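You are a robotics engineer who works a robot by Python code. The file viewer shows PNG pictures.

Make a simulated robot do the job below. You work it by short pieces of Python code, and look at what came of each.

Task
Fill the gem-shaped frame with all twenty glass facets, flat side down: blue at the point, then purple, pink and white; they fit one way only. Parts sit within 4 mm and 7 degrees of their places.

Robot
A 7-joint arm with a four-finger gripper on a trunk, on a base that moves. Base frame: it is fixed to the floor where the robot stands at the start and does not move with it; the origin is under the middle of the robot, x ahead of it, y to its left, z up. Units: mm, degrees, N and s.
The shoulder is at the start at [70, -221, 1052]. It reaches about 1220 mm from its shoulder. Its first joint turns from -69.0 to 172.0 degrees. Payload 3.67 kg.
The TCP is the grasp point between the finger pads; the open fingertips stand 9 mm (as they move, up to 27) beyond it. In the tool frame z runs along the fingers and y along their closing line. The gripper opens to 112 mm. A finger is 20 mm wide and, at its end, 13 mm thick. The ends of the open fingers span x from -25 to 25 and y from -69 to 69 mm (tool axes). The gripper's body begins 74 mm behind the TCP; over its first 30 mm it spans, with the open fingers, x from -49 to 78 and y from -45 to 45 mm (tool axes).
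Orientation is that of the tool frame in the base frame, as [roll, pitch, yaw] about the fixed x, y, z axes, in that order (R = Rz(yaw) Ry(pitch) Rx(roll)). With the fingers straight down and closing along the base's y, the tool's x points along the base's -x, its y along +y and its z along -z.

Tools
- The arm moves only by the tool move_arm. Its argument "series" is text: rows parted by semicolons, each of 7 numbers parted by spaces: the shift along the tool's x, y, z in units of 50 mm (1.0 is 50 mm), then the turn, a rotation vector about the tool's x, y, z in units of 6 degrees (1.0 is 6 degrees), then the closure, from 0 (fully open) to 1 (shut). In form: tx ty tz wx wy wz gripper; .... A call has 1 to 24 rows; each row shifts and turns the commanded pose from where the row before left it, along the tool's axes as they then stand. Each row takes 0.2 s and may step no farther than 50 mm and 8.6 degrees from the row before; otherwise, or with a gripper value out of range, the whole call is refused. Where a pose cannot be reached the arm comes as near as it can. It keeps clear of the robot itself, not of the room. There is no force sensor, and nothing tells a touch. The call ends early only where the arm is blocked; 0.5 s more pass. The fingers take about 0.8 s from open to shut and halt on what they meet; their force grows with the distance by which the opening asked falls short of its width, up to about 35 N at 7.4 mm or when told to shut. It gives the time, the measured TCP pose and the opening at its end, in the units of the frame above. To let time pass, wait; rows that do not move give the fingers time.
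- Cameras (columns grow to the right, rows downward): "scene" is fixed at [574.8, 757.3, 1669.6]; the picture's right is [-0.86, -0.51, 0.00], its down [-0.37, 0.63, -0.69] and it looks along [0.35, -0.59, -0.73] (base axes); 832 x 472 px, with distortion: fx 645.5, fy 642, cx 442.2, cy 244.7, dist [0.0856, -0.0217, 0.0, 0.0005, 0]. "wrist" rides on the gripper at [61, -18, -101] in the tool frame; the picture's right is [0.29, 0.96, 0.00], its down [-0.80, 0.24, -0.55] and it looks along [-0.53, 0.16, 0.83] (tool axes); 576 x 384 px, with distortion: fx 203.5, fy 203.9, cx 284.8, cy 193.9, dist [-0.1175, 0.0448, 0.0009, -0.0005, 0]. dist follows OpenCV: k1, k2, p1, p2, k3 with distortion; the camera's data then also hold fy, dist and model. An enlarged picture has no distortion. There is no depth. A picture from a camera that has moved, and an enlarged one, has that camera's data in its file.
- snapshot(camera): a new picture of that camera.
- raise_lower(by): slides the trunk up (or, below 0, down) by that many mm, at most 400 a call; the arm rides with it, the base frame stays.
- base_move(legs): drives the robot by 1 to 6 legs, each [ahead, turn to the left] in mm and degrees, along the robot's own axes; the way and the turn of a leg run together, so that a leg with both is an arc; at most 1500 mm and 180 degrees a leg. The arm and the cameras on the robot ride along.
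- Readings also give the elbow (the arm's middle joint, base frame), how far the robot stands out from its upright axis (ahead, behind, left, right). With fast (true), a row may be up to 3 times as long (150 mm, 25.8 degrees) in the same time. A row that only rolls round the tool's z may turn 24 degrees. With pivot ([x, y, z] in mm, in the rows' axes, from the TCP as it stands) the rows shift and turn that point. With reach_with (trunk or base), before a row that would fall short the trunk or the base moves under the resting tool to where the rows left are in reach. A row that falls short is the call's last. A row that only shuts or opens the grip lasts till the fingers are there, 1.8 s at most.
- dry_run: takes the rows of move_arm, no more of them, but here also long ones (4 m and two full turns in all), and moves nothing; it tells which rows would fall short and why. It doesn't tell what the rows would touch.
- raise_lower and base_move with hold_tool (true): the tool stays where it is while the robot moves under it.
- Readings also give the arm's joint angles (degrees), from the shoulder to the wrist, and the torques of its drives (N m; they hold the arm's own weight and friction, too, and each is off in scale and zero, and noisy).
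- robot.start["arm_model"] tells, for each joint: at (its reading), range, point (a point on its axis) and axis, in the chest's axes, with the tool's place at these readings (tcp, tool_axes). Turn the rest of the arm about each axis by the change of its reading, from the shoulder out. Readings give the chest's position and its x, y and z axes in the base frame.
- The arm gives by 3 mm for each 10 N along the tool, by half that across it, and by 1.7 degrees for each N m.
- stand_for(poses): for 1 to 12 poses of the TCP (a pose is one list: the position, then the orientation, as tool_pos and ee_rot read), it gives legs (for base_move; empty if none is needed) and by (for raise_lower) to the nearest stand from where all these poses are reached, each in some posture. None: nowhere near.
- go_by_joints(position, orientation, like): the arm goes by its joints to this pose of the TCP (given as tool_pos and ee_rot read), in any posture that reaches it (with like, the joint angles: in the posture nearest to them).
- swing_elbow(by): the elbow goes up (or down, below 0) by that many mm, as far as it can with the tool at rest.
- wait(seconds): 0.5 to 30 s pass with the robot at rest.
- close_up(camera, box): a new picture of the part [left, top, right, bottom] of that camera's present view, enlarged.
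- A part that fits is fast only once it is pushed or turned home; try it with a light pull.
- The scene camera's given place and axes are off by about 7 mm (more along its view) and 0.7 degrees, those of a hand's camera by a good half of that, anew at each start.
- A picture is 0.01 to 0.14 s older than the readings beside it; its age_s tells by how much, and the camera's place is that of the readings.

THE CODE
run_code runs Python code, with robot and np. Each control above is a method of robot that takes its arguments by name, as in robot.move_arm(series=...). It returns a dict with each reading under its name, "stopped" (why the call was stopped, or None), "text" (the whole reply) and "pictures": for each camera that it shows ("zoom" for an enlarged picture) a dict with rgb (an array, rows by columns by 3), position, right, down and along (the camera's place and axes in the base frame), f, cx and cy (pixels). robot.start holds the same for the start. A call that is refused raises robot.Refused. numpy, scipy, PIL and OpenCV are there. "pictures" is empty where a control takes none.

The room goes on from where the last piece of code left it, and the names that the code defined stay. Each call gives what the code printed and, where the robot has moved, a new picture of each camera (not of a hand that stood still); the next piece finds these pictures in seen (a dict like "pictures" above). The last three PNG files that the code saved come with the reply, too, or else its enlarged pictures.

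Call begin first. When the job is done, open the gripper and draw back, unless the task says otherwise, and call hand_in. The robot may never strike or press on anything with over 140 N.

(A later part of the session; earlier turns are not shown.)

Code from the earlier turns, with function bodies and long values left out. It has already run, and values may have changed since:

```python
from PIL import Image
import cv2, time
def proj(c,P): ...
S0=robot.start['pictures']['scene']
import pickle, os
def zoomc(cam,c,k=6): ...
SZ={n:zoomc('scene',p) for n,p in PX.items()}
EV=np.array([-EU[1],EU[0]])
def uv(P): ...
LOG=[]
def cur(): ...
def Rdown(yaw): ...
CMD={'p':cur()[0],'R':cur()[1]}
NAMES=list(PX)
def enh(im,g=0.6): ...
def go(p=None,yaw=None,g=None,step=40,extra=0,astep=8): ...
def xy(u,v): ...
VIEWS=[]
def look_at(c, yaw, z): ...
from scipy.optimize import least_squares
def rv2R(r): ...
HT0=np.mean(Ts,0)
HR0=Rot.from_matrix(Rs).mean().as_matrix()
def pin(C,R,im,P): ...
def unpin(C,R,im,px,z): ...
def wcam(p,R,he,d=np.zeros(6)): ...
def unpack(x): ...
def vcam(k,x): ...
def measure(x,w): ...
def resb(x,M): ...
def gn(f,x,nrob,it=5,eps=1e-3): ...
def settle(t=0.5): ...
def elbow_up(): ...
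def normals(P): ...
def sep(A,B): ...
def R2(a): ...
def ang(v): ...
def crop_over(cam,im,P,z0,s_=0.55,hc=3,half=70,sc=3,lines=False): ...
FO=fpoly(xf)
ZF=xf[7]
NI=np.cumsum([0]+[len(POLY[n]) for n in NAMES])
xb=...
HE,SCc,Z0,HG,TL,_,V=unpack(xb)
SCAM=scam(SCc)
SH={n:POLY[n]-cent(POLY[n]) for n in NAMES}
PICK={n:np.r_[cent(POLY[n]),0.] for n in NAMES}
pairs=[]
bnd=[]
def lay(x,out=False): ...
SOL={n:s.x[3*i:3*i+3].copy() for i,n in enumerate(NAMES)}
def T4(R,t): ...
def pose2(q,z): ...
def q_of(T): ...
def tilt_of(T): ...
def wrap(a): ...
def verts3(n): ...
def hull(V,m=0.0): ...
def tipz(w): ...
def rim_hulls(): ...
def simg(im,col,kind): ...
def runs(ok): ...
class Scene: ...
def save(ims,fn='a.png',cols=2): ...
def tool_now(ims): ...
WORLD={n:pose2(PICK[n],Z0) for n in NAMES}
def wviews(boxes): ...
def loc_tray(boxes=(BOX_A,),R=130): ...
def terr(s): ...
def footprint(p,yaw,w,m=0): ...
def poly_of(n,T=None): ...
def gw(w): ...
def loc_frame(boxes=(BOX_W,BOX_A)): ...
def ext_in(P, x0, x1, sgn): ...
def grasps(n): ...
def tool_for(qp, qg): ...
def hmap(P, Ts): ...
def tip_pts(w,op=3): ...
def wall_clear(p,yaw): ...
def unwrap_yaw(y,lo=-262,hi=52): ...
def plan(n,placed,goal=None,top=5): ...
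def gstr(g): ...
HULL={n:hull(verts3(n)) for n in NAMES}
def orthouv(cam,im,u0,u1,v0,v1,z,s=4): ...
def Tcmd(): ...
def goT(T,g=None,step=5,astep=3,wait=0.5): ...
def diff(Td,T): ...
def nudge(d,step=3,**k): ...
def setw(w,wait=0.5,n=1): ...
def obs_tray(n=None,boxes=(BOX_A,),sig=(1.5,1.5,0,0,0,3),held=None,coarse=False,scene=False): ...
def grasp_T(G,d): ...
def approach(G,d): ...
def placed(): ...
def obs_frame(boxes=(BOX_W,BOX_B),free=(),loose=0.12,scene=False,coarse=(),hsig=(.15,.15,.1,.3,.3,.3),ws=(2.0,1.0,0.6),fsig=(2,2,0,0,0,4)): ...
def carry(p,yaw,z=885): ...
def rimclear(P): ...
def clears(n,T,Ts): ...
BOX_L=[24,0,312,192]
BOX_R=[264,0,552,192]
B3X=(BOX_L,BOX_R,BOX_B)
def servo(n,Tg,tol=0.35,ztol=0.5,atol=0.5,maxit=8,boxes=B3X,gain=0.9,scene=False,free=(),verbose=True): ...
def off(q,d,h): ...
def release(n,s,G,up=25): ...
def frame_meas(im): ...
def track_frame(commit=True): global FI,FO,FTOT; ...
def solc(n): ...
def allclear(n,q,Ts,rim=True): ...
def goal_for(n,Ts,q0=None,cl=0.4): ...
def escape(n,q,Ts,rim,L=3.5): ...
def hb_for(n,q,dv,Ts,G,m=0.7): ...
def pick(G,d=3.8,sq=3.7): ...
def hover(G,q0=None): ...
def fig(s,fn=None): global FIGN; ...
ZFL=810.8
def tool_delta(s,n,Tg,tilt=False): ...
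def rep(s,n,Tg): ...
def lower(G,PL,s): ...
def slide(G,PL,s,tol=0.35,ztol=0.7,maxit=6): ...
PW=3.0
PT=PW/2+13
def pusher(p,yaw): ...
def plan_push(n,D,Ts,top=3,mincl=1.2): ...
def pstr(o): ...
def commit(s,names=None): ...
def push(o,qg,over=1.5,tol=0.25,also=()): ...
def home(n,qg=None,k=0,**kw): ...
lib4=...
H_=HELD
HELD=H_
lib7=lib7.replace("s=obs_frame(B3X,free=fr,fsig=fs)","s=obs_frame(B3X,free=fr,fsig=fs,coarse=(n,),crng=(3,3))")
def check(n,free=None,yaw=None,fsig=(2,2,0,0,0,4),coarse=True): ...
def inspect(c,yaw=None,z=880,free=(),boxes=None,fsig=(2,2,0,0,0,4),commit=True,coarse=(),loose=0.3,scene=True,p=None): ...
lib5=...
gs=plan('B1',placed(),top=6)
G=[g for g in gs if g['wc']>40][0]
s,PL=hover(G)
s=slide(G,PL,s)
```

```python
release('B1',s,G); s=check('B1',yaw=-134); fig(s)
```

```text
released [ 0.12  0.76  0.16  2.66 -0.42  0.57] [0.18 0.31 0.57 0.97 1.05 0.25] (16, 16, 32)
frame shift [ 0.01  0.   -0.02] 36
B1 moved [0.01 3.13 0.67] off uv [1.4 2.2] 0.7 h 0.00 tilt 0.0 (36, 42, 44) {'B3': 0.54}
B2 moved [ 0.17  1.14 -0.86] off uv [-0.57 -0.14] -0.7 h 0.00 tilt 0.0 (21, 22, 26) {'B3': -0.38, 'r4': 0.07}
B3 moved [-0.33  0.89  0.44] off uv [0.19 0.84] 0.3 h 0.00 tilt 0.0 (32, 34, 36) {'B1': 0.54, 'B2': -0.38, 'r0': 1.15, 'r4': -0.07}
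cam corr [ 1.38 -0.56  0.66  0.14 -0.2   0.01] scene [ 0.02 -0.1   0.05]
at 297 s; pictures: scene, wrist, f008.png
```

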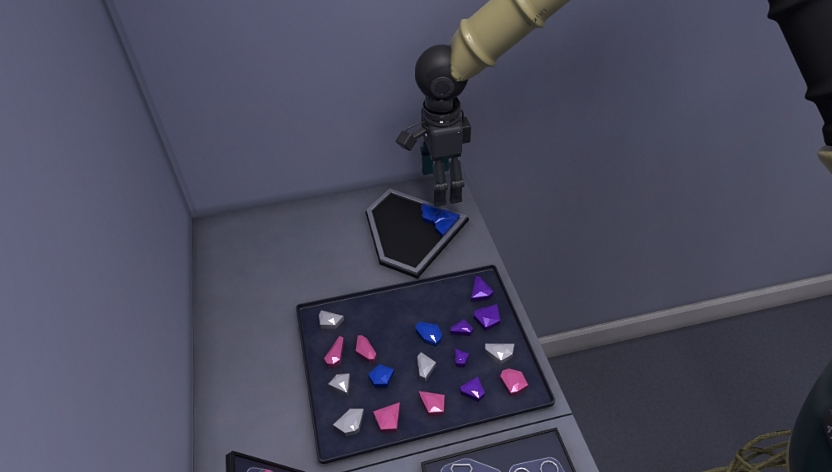

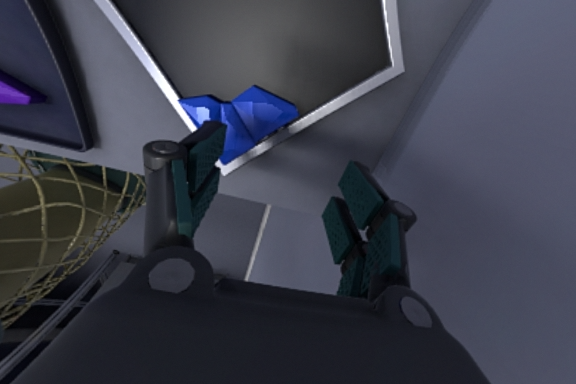

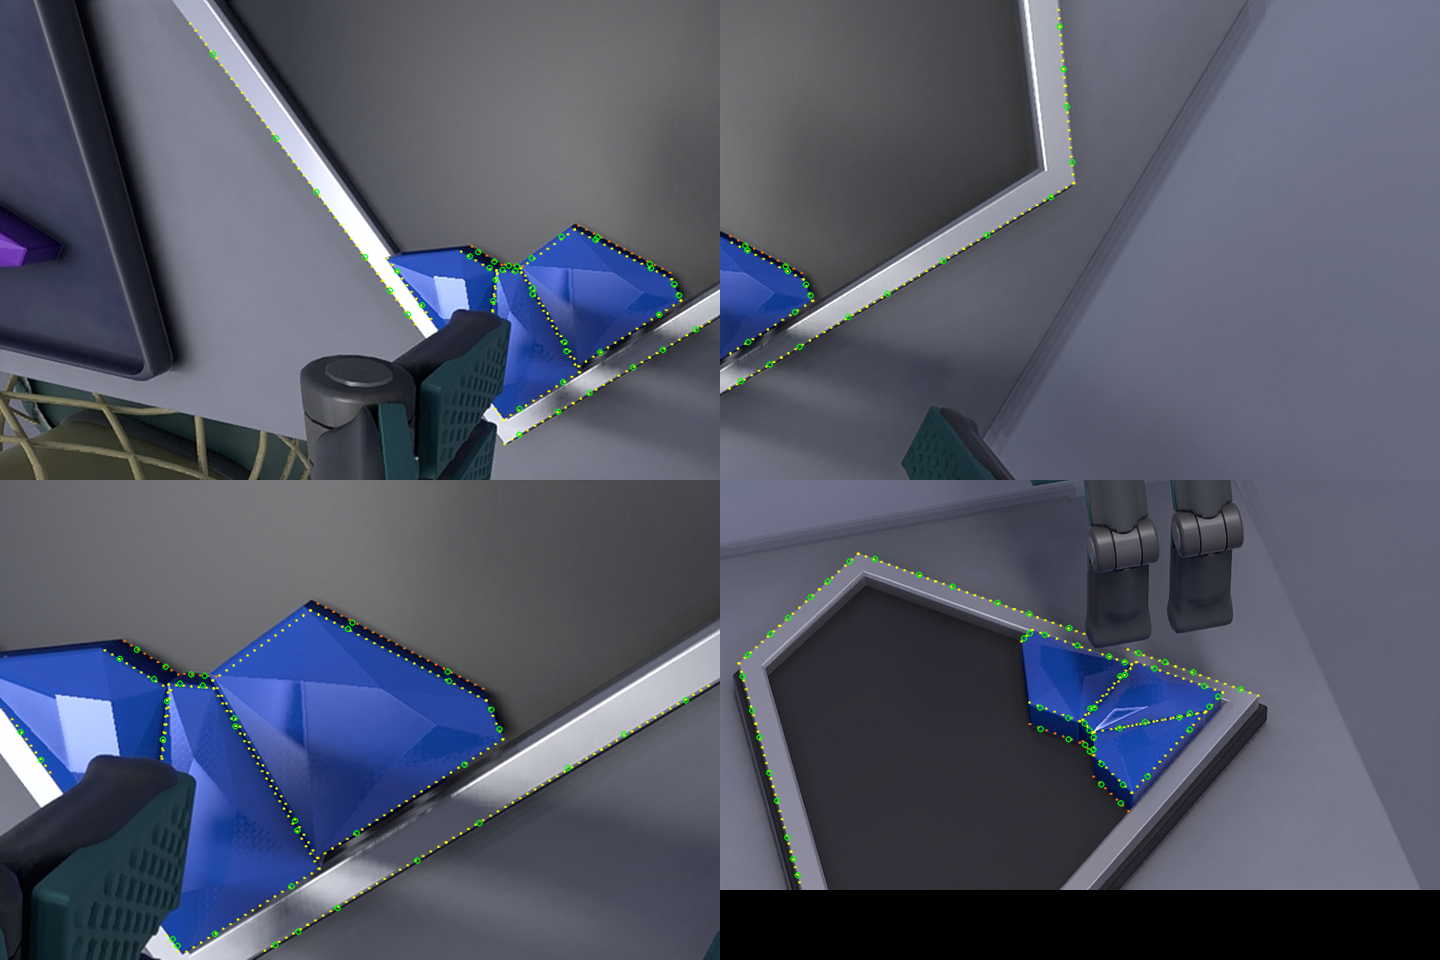

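```python
i=NAMES.index('B1'); V=unpack(xb)[6]; P=V[NI[i]:NI[i+1]]; Pold=P.copy(); N=normals(P)
P[1]+=1.0*N[1]
for w in (3,2):
    M=measure(xb,w); xb2,COV=gn(lambda x:resb(x,M),xb,len(M),2); xb=xb2
    r=resb(xb,M)[:len(M)]*0.4; m=(M[:,1]>=NI[i])&(M[:,1]<NI[i+1]); print(unpack(xb)[6][NI[i]:NI[i+1]]-Pold)
for k in np.unique(M[m,0]): print(k,[(int(a-NI[i]),round(float(b),1)) for a,b in zip(M[m&(M[:,0]==k),1],r[m&(M[:,0]==k)])])
Pn=unpack(xb)[6][NI[i]:NI[i+1]]
tl=[crop_over(vcam(k,xb),VIEWS[k]['ims'][0],Pn,Z0) for k in(3,4,8)]+[crop_over(SCAM,SZ['B1'],Pn,Z0,half=105,sc=2)]
save(tl,'a.png',2)
```

```text
[[ 0.    0.01]
 [-0.69  1.85]
 [-0.11 -0.35]
 [ 0.    0.01]
 [ 0.01  0.01]]
[[-0.   -0.02]
 [-0.68  1.81]
 [-0.17 -0.53]
 [ 0.   -0.01]
 [-0.   -0.01]]
-1.0 [(0, 0.1), (0, -0.0), (2, -0.1), (2, -0.1), (3, 0.1), (3, 0.1), (4, 0.0), (4, -0.0)]
3.0 [(0, 0.0), (0, 0.1), (1, -1.1), (1, -0.1), (2, -0.0), (2, -0.1), (3, 0.0), (3, -0.1), (4, -0.1), (4, -0.0)]
4.0 [(0, 0.2), (0, 0.1), (1, 0.1), (1, 1.6), (2, 0.1), (2, 0.1), (3, -0.0), (3, 0.1), (4, -0.0), (4, 0.0)]
7.0 [(2, 0.2), (2, 0.2)]
8.0 [(0, -1.0), (0, -1.0), (2, -0.6), (2, -0.6), (3, -0.3), (3, -0.5), (4, 0.0), (4, 0.1)]
13.0 [(2, 0.1), (2, 0.1)]
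at 297 s; pictures: a.png
```

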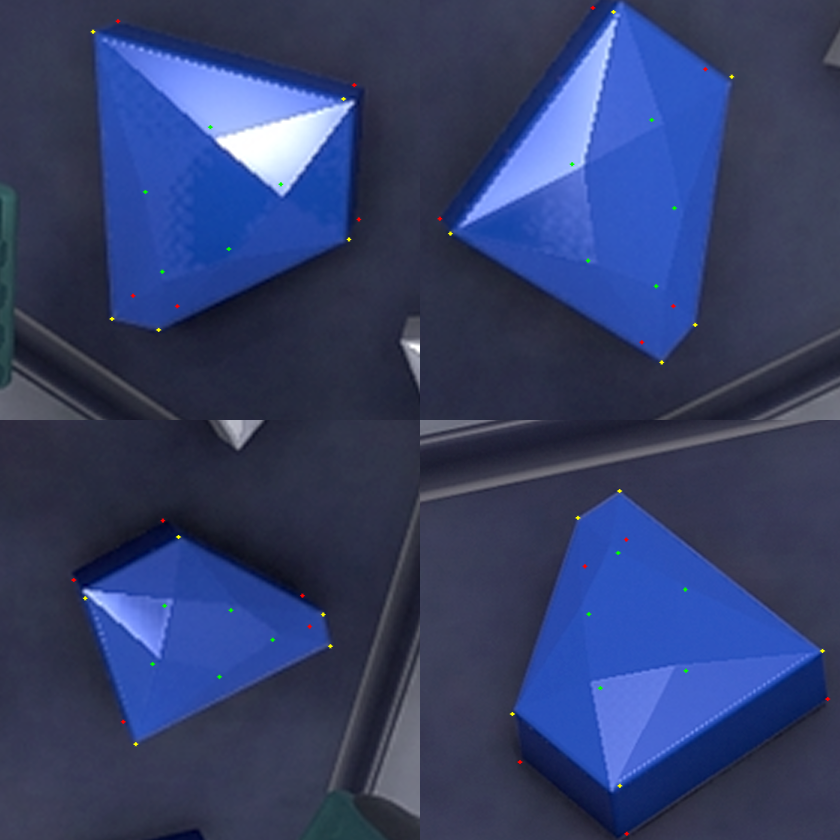

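```python
V=unpack(xb)[6]; P=V[NI[i]:NI[i+1]]; e=P[2]-P[3]; P[2]+=1.4*e/np.linalg.norm(e)
for w in (2,2):
    M=measure(xb,w); xb,COV=gn(lambda x:resb(x,M),xb,len(M),2)
r=resb(xb,M)[:len(M)]*0.4; m=(M[:,1]>=NI[i])&(M[:,1]<NI[i+1]); Pn=unpack(xb)[6][NI[i]:NI[i+1]].copy(); print(Pn-Pold)
for k in np.unique(M[m,0]): print(k,[(int(a-NI[i]),round(float(b),1)) for a,b in zip(M[m&(M[:,0]==k),1],r[m&(M[:,0]==k)])])
SH['B1']=Pn-PICK['B1'][:2]; HULL['B1']=hull(verts3('B1'))
s_=least_squares(lay,np.r_[np.ravel([SOL[n] for n in NAMES]),0.8,9.3],loss='soft_l1',f_scale=0.15)
print('gap, outer-to-piece',s_.x[60:],'rms',np.std(s_.fun),abs(s_.fun).max())
rr=s_.fun[:3*len(pairs)].reshape(-1,3)
print([(p_,np.round(x[:2],2)) for p_,x in zip(pairs,rr) if abs(x[:2]).max()>0.22 and p_[0]<p_[2]])
print([(p_,np.round(x,2)) for p_,x in zip(bnd,s_.fun[3*len(pairs):].reshape(-1,2)) if abs(x).max()>0.15])
NEW={n:s_.x[3*k:3*k+3].copy() for k,n in enumerate(NAMES)}; print(max(np.linalg.norm((NEW[n]-SOL[n])[:2]) for n in NAMES)); SOL=NEW
save([crop_over(vcam(k,xb),VIEWS[k]['ims'][0],Pn,Z0) for k in(3,4,8)]+[crop_over(SCAM,SZ['B1'],Pn,Z0,half=105,sc=2)],'b.png',2)
```

```text
[[ 0.   -0.02]
 [-0.52  1.39]
 [ 0.35  1.06]
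 [ 0.   -0.  ]
 [ 0.   -0.  ]]
-1.0 [(0, 0.1), (0, 0.0), (2, -0.1), (2, -0.1), (3, 0.1), (3, 0.1), (4, 0.0), (4, -0.0)]
3.0 [(0, 0.0), (0, 0.1), (1, -1.2), (1, -1.1), (2, -0.0), (2, -0.1), (3, 0.0), (3, -0.1), (4, -0.1), (4, -0.0)]
4.0 [(0, 0.1), (0, 0.1), (1, 0.2), (1, 0.2), (2, 0.1), (2, 0.1), (3, 0.0), (3, 0.1), (4, -0.1), (4, 0.0)]
7.0 [(2, 0.2), (2, 0.3)]
8.0 [(0, -1.0), (0, -1.0), (2, -0.6), (2, -0.6), (3, -0.3), (3, -0.5), (4, 0.0), (4, 0.1)]
13.0 [(2, 0.1), (2, 0.1)]
gap, outer-to-piece [0.87 9.23] rms 0.09929976104946117 0.7331147857122318
[(('P2', 6, 'U5', 1), array([-0.33, -0.24])), (('B4', 0, 'U4', 3), array([0.44, 0.19])), (('B4', 7, 'P2', 1), array([-0.33, -0.1 ])), (('U4', 0, 'U5', 0), array([0.21, 0.27]))]
[(('B2', 2, 4), array([0.05, 0.28])), (('B3', 1, 0), array([0.19, 0.22])), (('W4', 4, 1), array([ 0.73, -0.03])), (('P3', 0, 0), array([-0.38, -0.37]))]
0.5356384224401682
at 297 s; pictures: b.png
```

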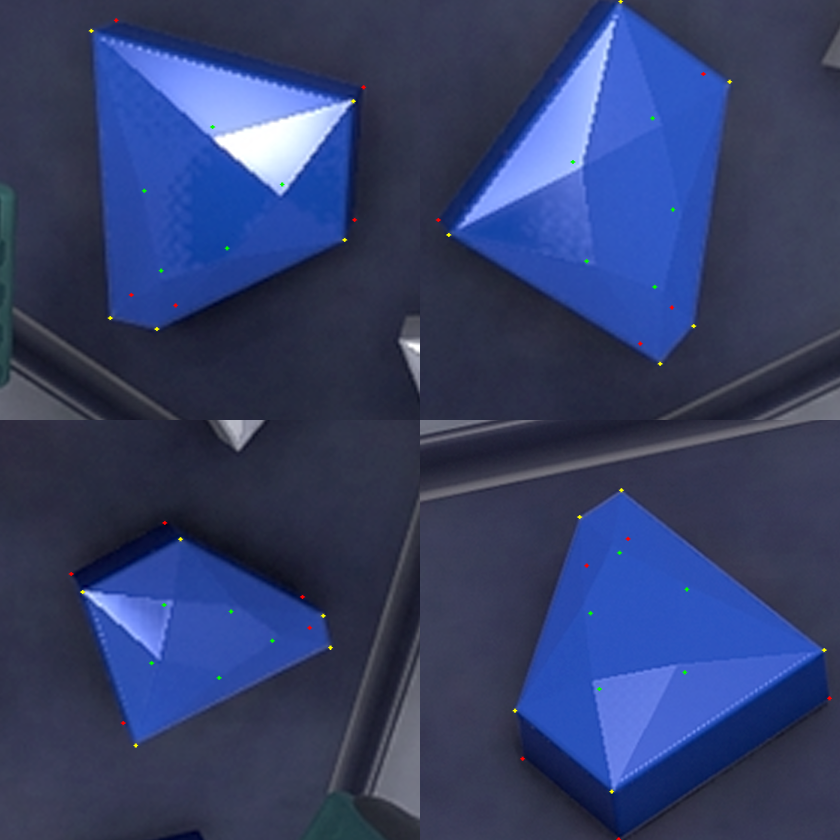

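```python
def shape_rows(s,n):
    out=[]; P=SH[n]; N=normals(P); Tt,cams,Ts=s.state(); T=Ts[n]
    for v,m,pts,k in s.found:
        if m!=n: continue
        C,R=cams[v['kind']]; Cl=(C-T[:3,3])@T[:3,:3]; Rl=T[:3,:3].T@R; Q=unpin(Cl,Rl,v['im'],pts,0 if k=='b' else HG)[:,:2]
        d=(Q[:,None]-P[None])*N[None]; d=d.sum(2); E=np.roll(P,-1,0)-P; t=((Q[:,None]-P[None])*E[None]).sum(2)/(E**2).sum(1)
        j=np.argmin(abs(d).sum(0)+10*(np.maximum(t-1,0)+np.maximum(-t,0)).sum(0)); res=v['im']['f']/np.linalg.norm(Cl)
        for q in Q: out.append((j,*q,{'s':0.06,'t':0.12,'b':0.15}[k]*max(1,3/res)))
    return out
def refit_shape(n,rows,sig=0.4):
    A=np.array(rows); j=A[:,0].astype(int); P0=SH[n]
    def f(x):
        P=P0+x.reshape(-1,2); return np.r_[((A[:,1:3]-P[j])*normals(P)[j]).sum(1)/A[:,3],x/sig]
    x,_=gn(f,np.zeros(P0.size),len(A),2); return P0+x.reshape(-1,2),np.bincount(j,minlength=len(P0))
for it in range(2):
    ROWS={n:[] for n in NAMES}
    for k in list(range(10))+[13,14]:
        v=VIEWS[k]; C,R=vcam(k,xb); Rt=R@(rv2R(HE[3:])@HR0).T; Tt=T4(Rt,C-Rt@(HT0+HE[:3]))
        s=Scene(Tt,112,[{'kind':'wrist','im':v['ims'][0]}],{n:dict(T=pose2(PICK[n],Z0),sig=[0.]*6) for n in NAMES},frame=False).fit((1.0,0.9))
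        for n in NAMES: ROWS[n]+=shape_rows(s,n)
    for n in NAMES:
        s=Scene(T4(Rdown(0),[0,0,0]),112,[{'kind':'scene','im':SZ[n]}],{n:dict(T=pose2(PICK[n],Z0),sig=[0.]*6)},frame=False); s.measure(1.0); ROWS[n]+=shape_rows(s,n)
    for n in NAMES:
        P,cn=refit_shape(n,ROWS[n]); 
        if it==0: print(n,np.round(np.linalg.norm(P-SH[n],axis=1),2),cn)
        SH[n]=P
HULL={n:hull(verts3(n)) for n in NAMES}; GR={n:grasps(n) for n in NAMES}
s_=least_squares(lay,np.r_[np.ravel([SOL[n] for n in NAMES]),0.8,9.3],loss='soft_l1',f_scale=0.15)
print('gap, outer-to-piece',s_.x[60:],'rms',np.std(s_.fun),abs(s_.fun).max())
rr=s_.fun[:3*len(pairs)].reshape(-1,3)
print([(p_,np.round(x[:2],2)) for p_,x in zip(pairs,rr) if abs(x[:2]).max()>0.2 and p_[0]<p_[2]])
print([(p_,np.round(x,2)) for p_,x in zip(bnd,s_.fun[3*len(pairs):].reshape(-1,2)) if abs(x).max()>0.15])
SOL={n:s_.x[3*k:3*k+3].copy() for k,n in enumerate(NAMES)}
s=check('B1',free=('B1','B2','B3'),yaw=-134)
```

```text
W1 [0.05 0.06 0.1  0.02 0.05] [ 6 12 16  8  6]
B1 [0.04 0.11 0.21 0.09 0.09] [ 6 12 18 12  8]
B2 [0.15 0.21 0.07 0.33] [18 18 16 22]
B3 [0.14 0.11 0.08 0.15 0.06] [12 22 14 10 12]
U1 [0.11 0.12 0.09 0.04 0.02] [18  8 10  8 16]
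P1 [0.12 0.02 0.03 0.03 0.02 0.11] [10 16 16 26 14 12]
P2 [0.16 0.05 0.06 0.17 0.09 0.1  0.16] [18 20 18 20 16 14 18]
B4 [0.42 0.3  0.02 0.05 0.14 0.07 0.02 0.05] [16 20 22 24 22 22 10 12]
U2 [0.15 0.13 0.07 0.01 0.08] [20 22 18 14 22]
U3 [0.1  0.19 0.07 0.14 0.11] [16 20 16 10 14]
W2 [0.08 0.11 0.05 0.01] [14 20 14 12]
B5 [0.13 0.11 0.04 0.13 0.13] [18 14 20 18 14]
W3 [0.22 0.16 0.05 0.08 0.1 ] [16 16 20 16 20]
U4 [0.2  0.08 0.07 0.05 0.42] [18 16 16 16 18]
W4 [0.14 0.03 0.07 0.1  0.7 ] [18 12  8 18 20]
W5 [0.05 0.03 0.06 0.05 0.02 0.06] [10 10 12 16 14 10]
P3 [0.12 0.09 0.18 0.12] [10 16 20  8]
P4 [0.04 0.08 0.17 0.01 0.12] [10 10 12 22 22]
U5 [0.49 0.4  0.05 0.18 0.21] [ 8  8  6  4 12]
P5 [0.21 0.05 0.07 0.14 0.26 0.2  0.19] [10  6  6  4  8 10  8]
gap, outer-to-piece [0.71 9.55] rms 0.039962625013734036 0.14236947688967727
[]
[]
frame shift [ 0.01  0.   -0.02] 36
B1 moved [ 0.12 -0.03 -0.07] off uv [1.5  2.37] 0.6 h 0.00 tilt 0.0 (38, 42, 42) {'B3': 0.61}
B2 moved [-0.28  0.35 -0.34] off uv [-0.8   0.23] -0.8 h 0.00 tilt 0.0 (21, 24, 26) {'B3': -0.17, 'r4': -0.31}
B3 moved [0.16 0.17 0.26] off uv [-0.08  0.74] 0.5 h 0.00 tilt 0.0 (33, 36, 36) {'B1': 0.61, 'B2': -0.17, 'r0': 1.12, 'r4': 0.21}
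cam corr [ 0.62 -0.35  0.27  0.11 -0.1  -0.04] scene [ 0.03 -0.08 -0.03]
at 299 s; pictures: scene, wrist, 648_zoom.png, 649_zoom.png, 650_zoom.png
```

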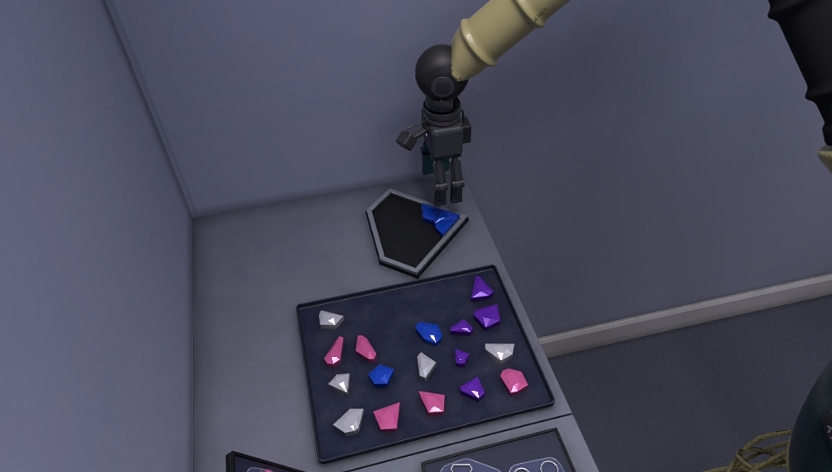

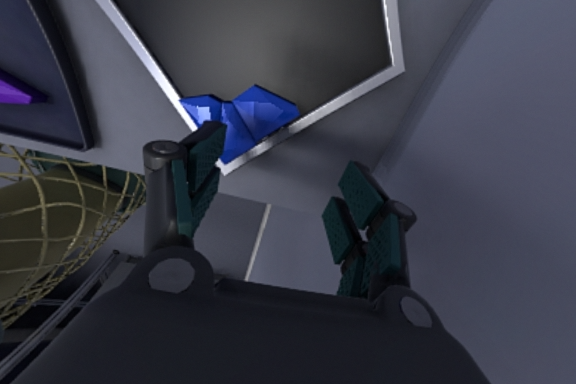

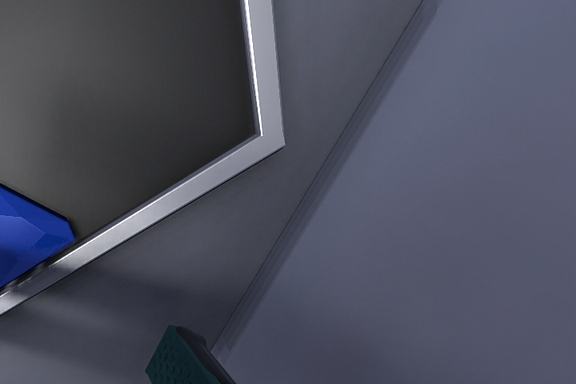

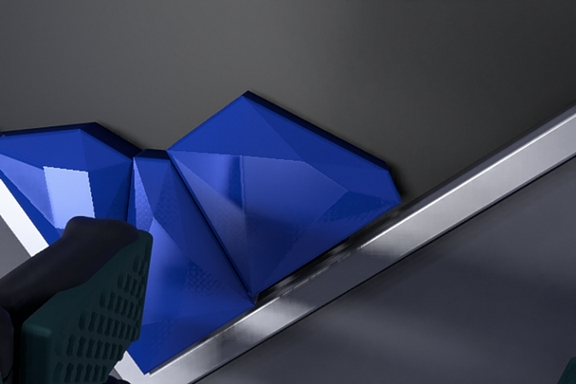

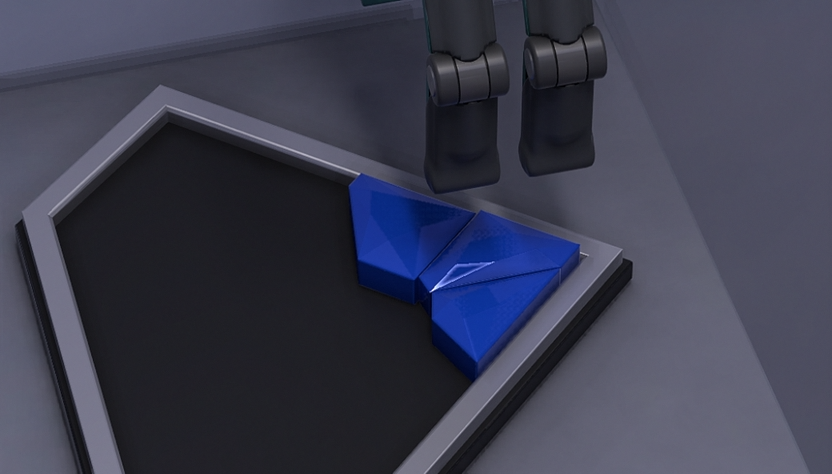

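```python
pickle.dump(dict(SH=SH,PICK=PICK,SOL=SOL,FO=FO,HE=HE,SCc=SCc,Z0=Z0,ZF=ZF,HT0=HT0,HR0=HR0),open('model.pkl','wb'))
s=home('B1',also=('B3',)); s=check('B1',free=('B1','B2','B3'),yaw=-134); fig(s)
```

```text
to go uv [-2.41 -2.09] -0.6
  B1 edge 1 face +x yaw -266 lever -1.9 clear 6.0 L 3.2 ang 7 cost -0.5
  B1 edge 1 face +x yaw -266 lever -1.9 clear 6.0 L 3.2 ang 7 cost -0.5
  B1 edge 1 face +x yaw -266 lever -1.9 clear 6.0 L 3.2 ang 7 cost -0.5
 above [ -0.19  -0.52 -13.69   0.1   -0.22  -0.13]
 down [ 0.09 -0.56 -1.6   0.11 -0.35 -0.17] moved [ 0.09  0.05 -0.3 ]
  rem 3.24 trav -0.3 h 2.9 {'B3': 0.1} (16, 18, 18) [-0.36 -0.73 -0.64]
  rem 2.31 trav 0.9 h 3.0 {'B3': 0.3, 'r0': 2.54} (16, 18, 18) [-0.73 -0.61 -0.57]
  rem 0.62 trav 2.6 h 3.5 {'B3': 0.78, 'r0': 0.8} (14, 18, 18) [-0.38 -1.01 -0.01]
  rem 0.61 trav 2.5 h 3.5 {'B3': 0.8, 'r0': 0.8} (14, 18, 18) [-0.35 -0.44 -0.03]
  rem -0.12 trav 3.3 h 3.0 {'B3': 0.35, 'r0': 0.08} (15, 18, 18) [-0.78 -0.76 -0.51]
frame shift [ 0.01 -0.01 -0.02] 36
B1 moved [-0.26 -0.03  0.71] off uv [-0.97  0.08] 0.4 h 0.00 tilt 0.0 (34, 44, 44) {'B3': 0.65, 'r0': 0.06}
B2 moved [-0.06  0.04  0.  ] off uv [-0.81  0.3 ] -0.8 h 0.00 tilt 0.0 (20, 24, 26) {'B3': -0.12, 'r4': -0.37}
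B3 moved [-0.28 -0.25 -0.4 ] off uv [-0.1   0.78] 0.4 h 0.00 tilt 0.0 (33, 36, 36) {'B1': 0.65, 'B2': -0.12, 'r0': 1.16, 'r4': 0.16}
cam corr [ 1.14 -0.34  1.27  0.16 -0.09 -0.12] scene [ 0.   -0.06 -0.02]
at 326 s; pictures: scene, wrist, f009.png
```

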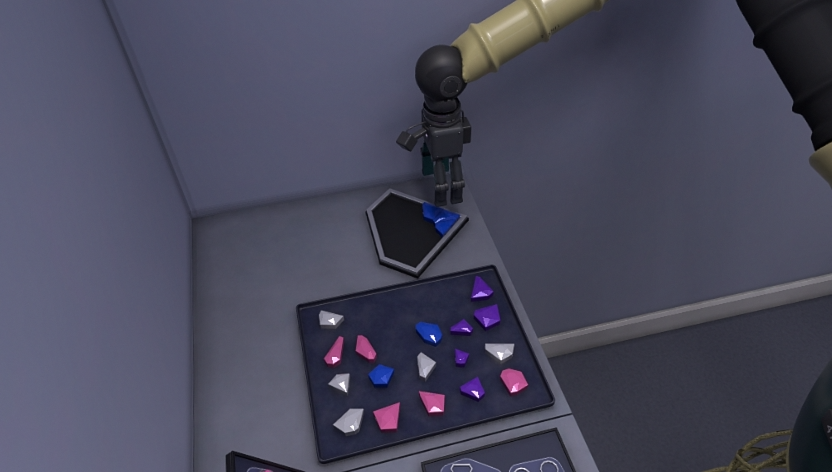

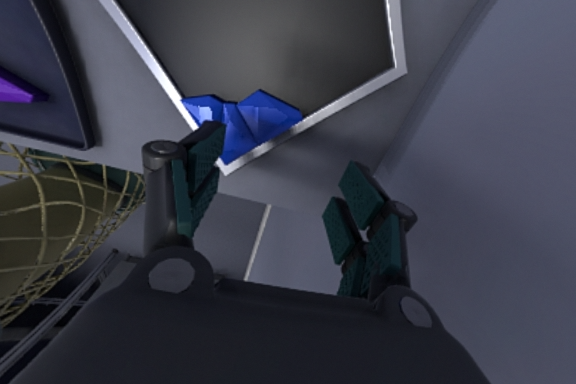

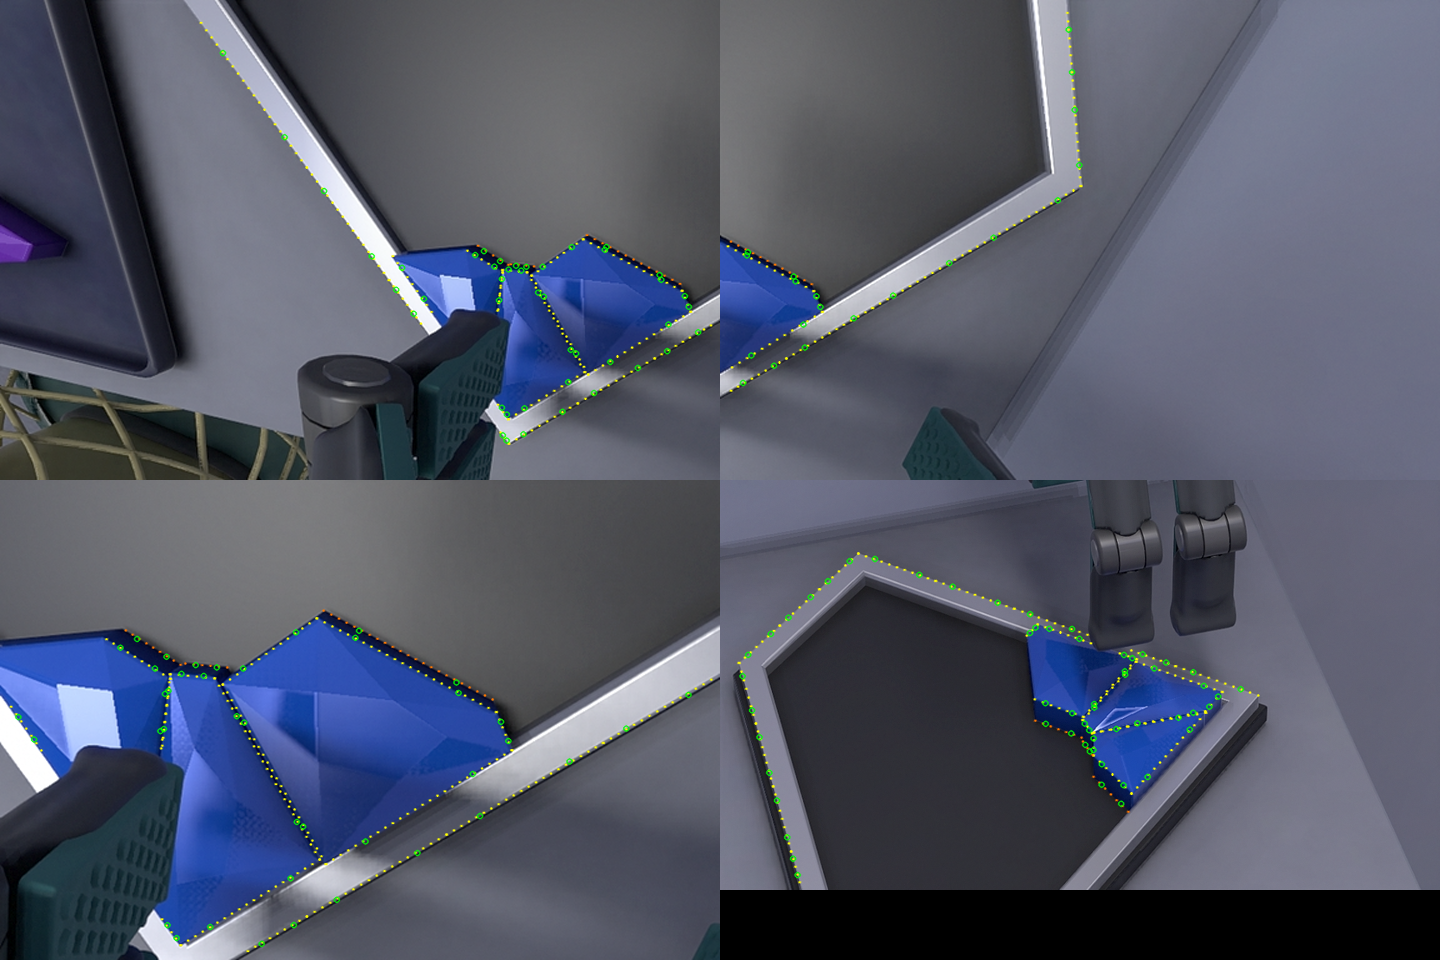

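```python
print('elbow nearest wall', min(uv(np.array(l['elbow']))[0,1] for l in LOG[-150:]))
gs=plan('B5',placed(),top=5); [print(gstr(g)) for g in gs]
G=gs[0]
s=pick(G); s,PL=hover(G); s=lower(G,PL,s); s=slide(G,PL,s); fig(s)
```

```text
elbow nearest wall -771.6017879552691
B5 e0 pad w37.5 m7.2 x-14 com2 span20 | yaw -27->-130 wall130 tray10.4 tip5.4 cost-2.2
B5 e0 pad w37.5 m7.3 x-16 com2 span18 | yaw -27->-130 wall130 tray8.5 tip5.4 cost-1.9
B5 e0 pad w37.5 m7.3 x-18 com2 span16 | yaw -27->-130 wall131 tray6.5 tip5.4 cost-1.6
B5 e3 pad w34.1 m6.1 x16 com3 span20 | yaw -169->-272 wall93 tray1.7 tip5.4 cost-0.2
B5 e3 pad w34.1 m6.1 x-16 com3 span20 | yaw 11->-92 wall129 tray1.7 tip5.4 cost-0.2
frame shift [-0.16  0.17  0.12] 16
seen B5 (14, 14, 14) [-0.06 -0.01  0.05]
 above [  1.41  -0.27 -10.65   0.2   -0.17  -0.1 ]
 at [-0.76  0.63 -1.84 -0.08  0.21 -0.09]
 at [ 0.34  0.46  0.51 -0.09  0.21 -0.09]
 at [ 0.48 -1.02 -0.93 -0.21 -0.25 -0.14]
 at [-0.93  0.76 -0.23 -0.22 -0.25 -0.12]
 at [ 0.72 -0.36  0.02  0.21 -0.03  0.39]
 at [ 0.31  0.05 -0.19 -0.06  0.39 -0.12]
gripped w 37.7 plan 37.5 shift [ 0.24  0.06 -0.04 -0.1  -0.11  0.33] depth 3.9 (22, 22, 22)
lifted [-0.13 -0.02  0.23 -0.03 -0.65 -0.2 ] (22, 22, 22) 37.7
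goal off nominal uv [-0.64 -0.47] -0.16 {'B2': 0.34, 'r4': 0.64} hb 4.8 escape uv [ 3.5  -0.04] 2.5
t 359.3 pos [1019.9, 66.8, 863.0] rot [-179.9, 0.0, 49.8] w 37.7 q [146.0, 31.2, 2.3, 104.1, 140.9, 45.6, -7.2] elb uvz [ 401. -638.] 1402.7 err [-1.04 -0.15 -0.82] [0.05 0.22 0.14]
  e [ 0.5   0.32 -2.71 -0.16 -0.18  0.03] h 19.7 {'r4': 2.55} 38 (24, 26, 26)
  e [ 0.89 -0.3   0.19  0.25  0.06  0.1 ] h 16.8 {'r4': 2.13} 36 (24, 26, 26)
  e uv [-0.3   0.13] [-3.42  0.25  0.07  0.16] h 8.6 {} 32 (24, 26, 26)
  e uv [0.25 0.54] [1.46 0.23 0.04 0.11] h 3.7 {} 30 (26, 26, 26)
  e uv [-1.26 -1.51] [-0.24  0.26  0.07  0.15] h 5.0 {'B2': 2.09, 'r4': 0.36} 32 (25, 26, 26)
  e uv [-0.1   0.33] [0.06 0.25 0.13 0.15] h 4.7 {'B2': 0.34, 'r4': 0.93} 32 (26, 26, 26)
at 367 s; pictures: scene, wrist, f010.png
```

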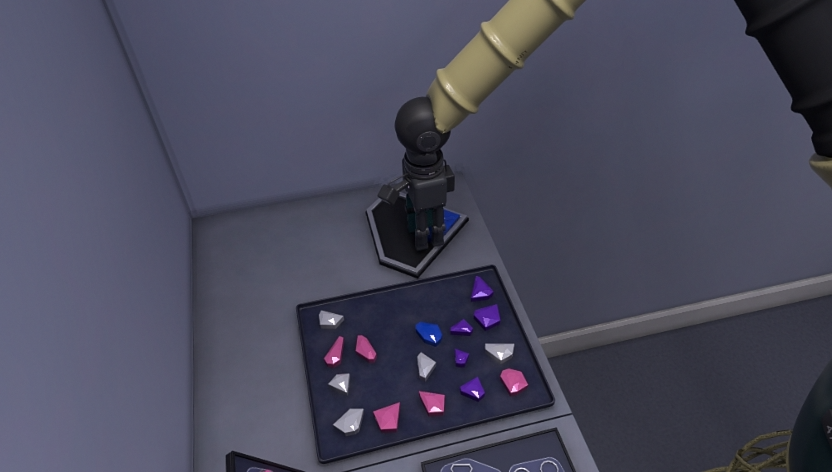

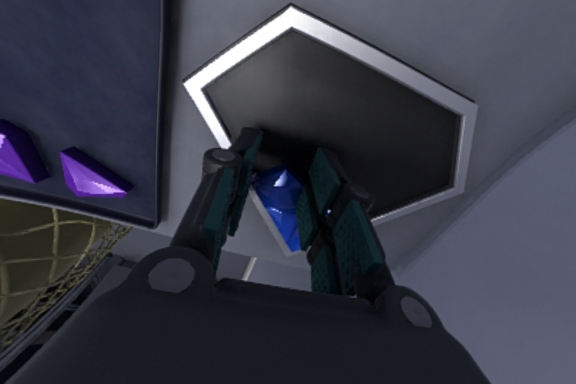

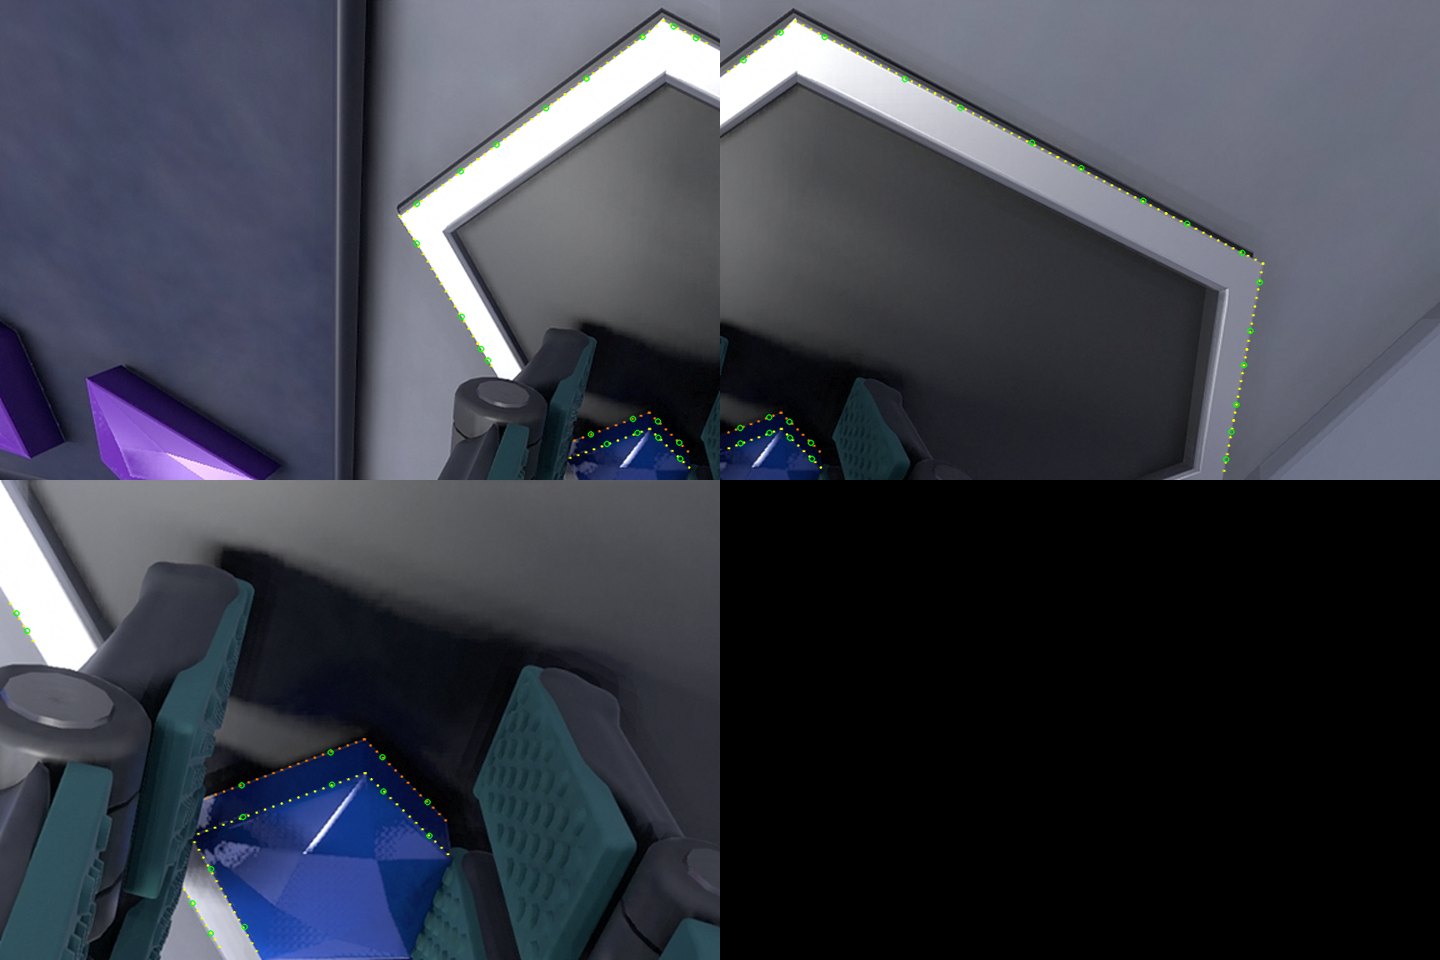

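```python
def check(n,free=None,yaw=-134,fsig=(2,2,0,0,0,4),coarse=True,c=None):
    if CMD['p'][2]<875: go([*CMD['p'][:2],880],step=8)
    c=SOL[n][:2] if c is None else c; y=yaw; p=np.array(look_at(c,y,880))
    while uv(p)[0,1]<-765 or wall_clear(p,y)<15: p=p+np.r_[3*EV,0]
    if abs(y-CMD['yaw'])>5 and uv(CMD['p'])[0,1]<-750: go(CMD['p']+np.r_[EV*(-750-uv(CMD['p'])[0,1]),0],step=20)
    if abs(y-CMD['yaw'])>5: go(None,y)
    go(p,y,step=20); go(None,None,gw(100)); elbow_up(); track_frame()
    near=[m for m in placed() if m==n or sep(poly_of(m),poly_of(n))<4]
    return inspect(c,y,free=free or near,fsig=fsig,coarse=(n,) if coarse else (),p=p)
release('B5',s,G); s=check('B5'); fig(s)
```

```text
released [ 0.73  1.45  0.54 -0.97 -0.01  0.24] [0.1  0.12 0.22 0.38 0.46 0.24] (36, 36, 36)
frame shift [ 0.02 -0.02 -0.01] 32
B2 moved [-0.13  0.27 -0.53] off uv [-0.71  0.58] -1.4 h 0.00 tilt 0.0 (29, 36, 36) {'B3': 0.24, 'B5': 1.26, 'r4': -0.76}
B5 moved [0.82 1.09 0.34] off uv [ 0.81 -0.63] 0.0 h 0.00 tilt 0.0 (28, 28, 28) {'B2': 1.26, 'r4': 1.78}
cam corr [ 0.47 -0.08  0.61  0.18  0.01 -0.02] scene [ 0.01 -0.04 -0.07]
at 373 s; pictures: scene, wrist, f011.png
```

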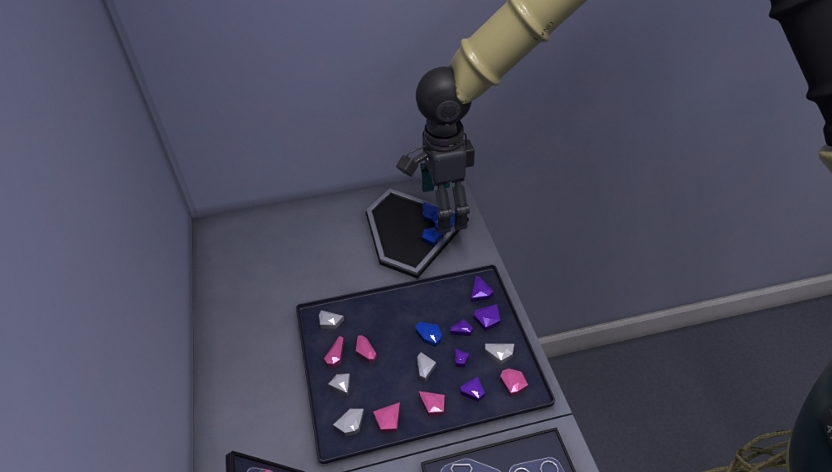

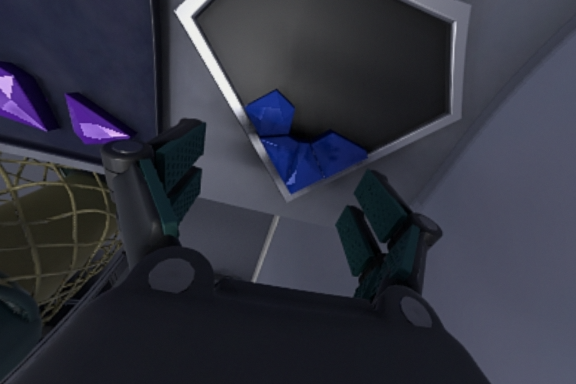

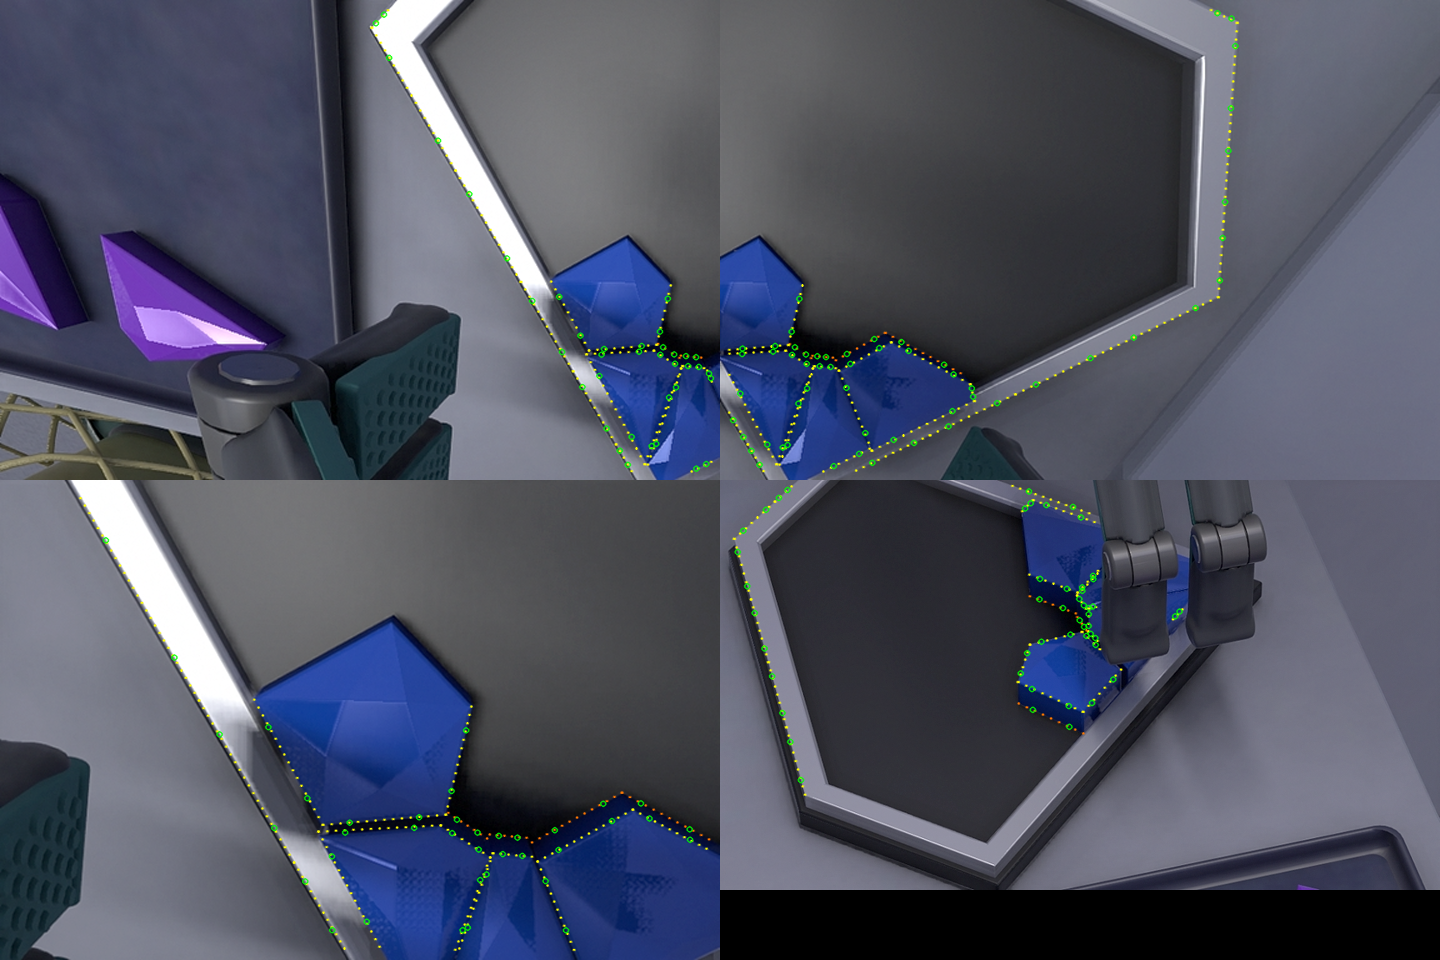

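```python
s=inspect(SOL['B2'][:2]+[0,-8],-225,free=('B1','B2','B3','B5'),fsig=(2,2,2,4,4,4),commit=False); fig(s)
go([*xy(800,-700),900],step=15); settle()
z=zoomc('scene',proj(S0,[*SOL['B2'][:2],ZFL])[0]); Image.fromarray(enh(cv2.resize(z['rgb'][90:380,230:600],None,fx=3,fy=3,interpolation=cv2.INTER_CUBIC),0.7)).save('a.png')
```

```text
B1 moved [-0.03  0.06  0.02] off uv [-0.98  0.05] -0.1 h -0.13 tilt 1.7 (22, 24, 24) {'B3': 0.47, 'r0': 0.13}
B2 moved [ 0.51 -0.34  1.3 ] off uv [-0.59 -0.03] -0.1 h -0.27 tilt 1.8 (20, 22, 26) {'B3': -0.06, 'B5': 1.92, 'r4': 0.4}
B3 moved [-0.   -0.02  0.11] off uv [0.02 0.73] 0.1 h 0.04 tilt 2.3 (34, 34, 36) {'B1': 0.47, 'B2': -0.06, 'r0': 1.33, 'r4': 0.25}
B5 moved [ 0.02  0.17 -0.1 ] off uv [ 0.95 -0.52] -0.1 h 0.24 tilt 0.5 (36, 36, 38) {'B2': 1.92, 'r4': 1.77}
cam corr [ 0.07 -0.04  0.29 -0.09 -0.29 -0.09] scene [ 0.06 -0.07 -0.05]
at 379 s; pictures: scene, wrist, f012.png, a.png
```

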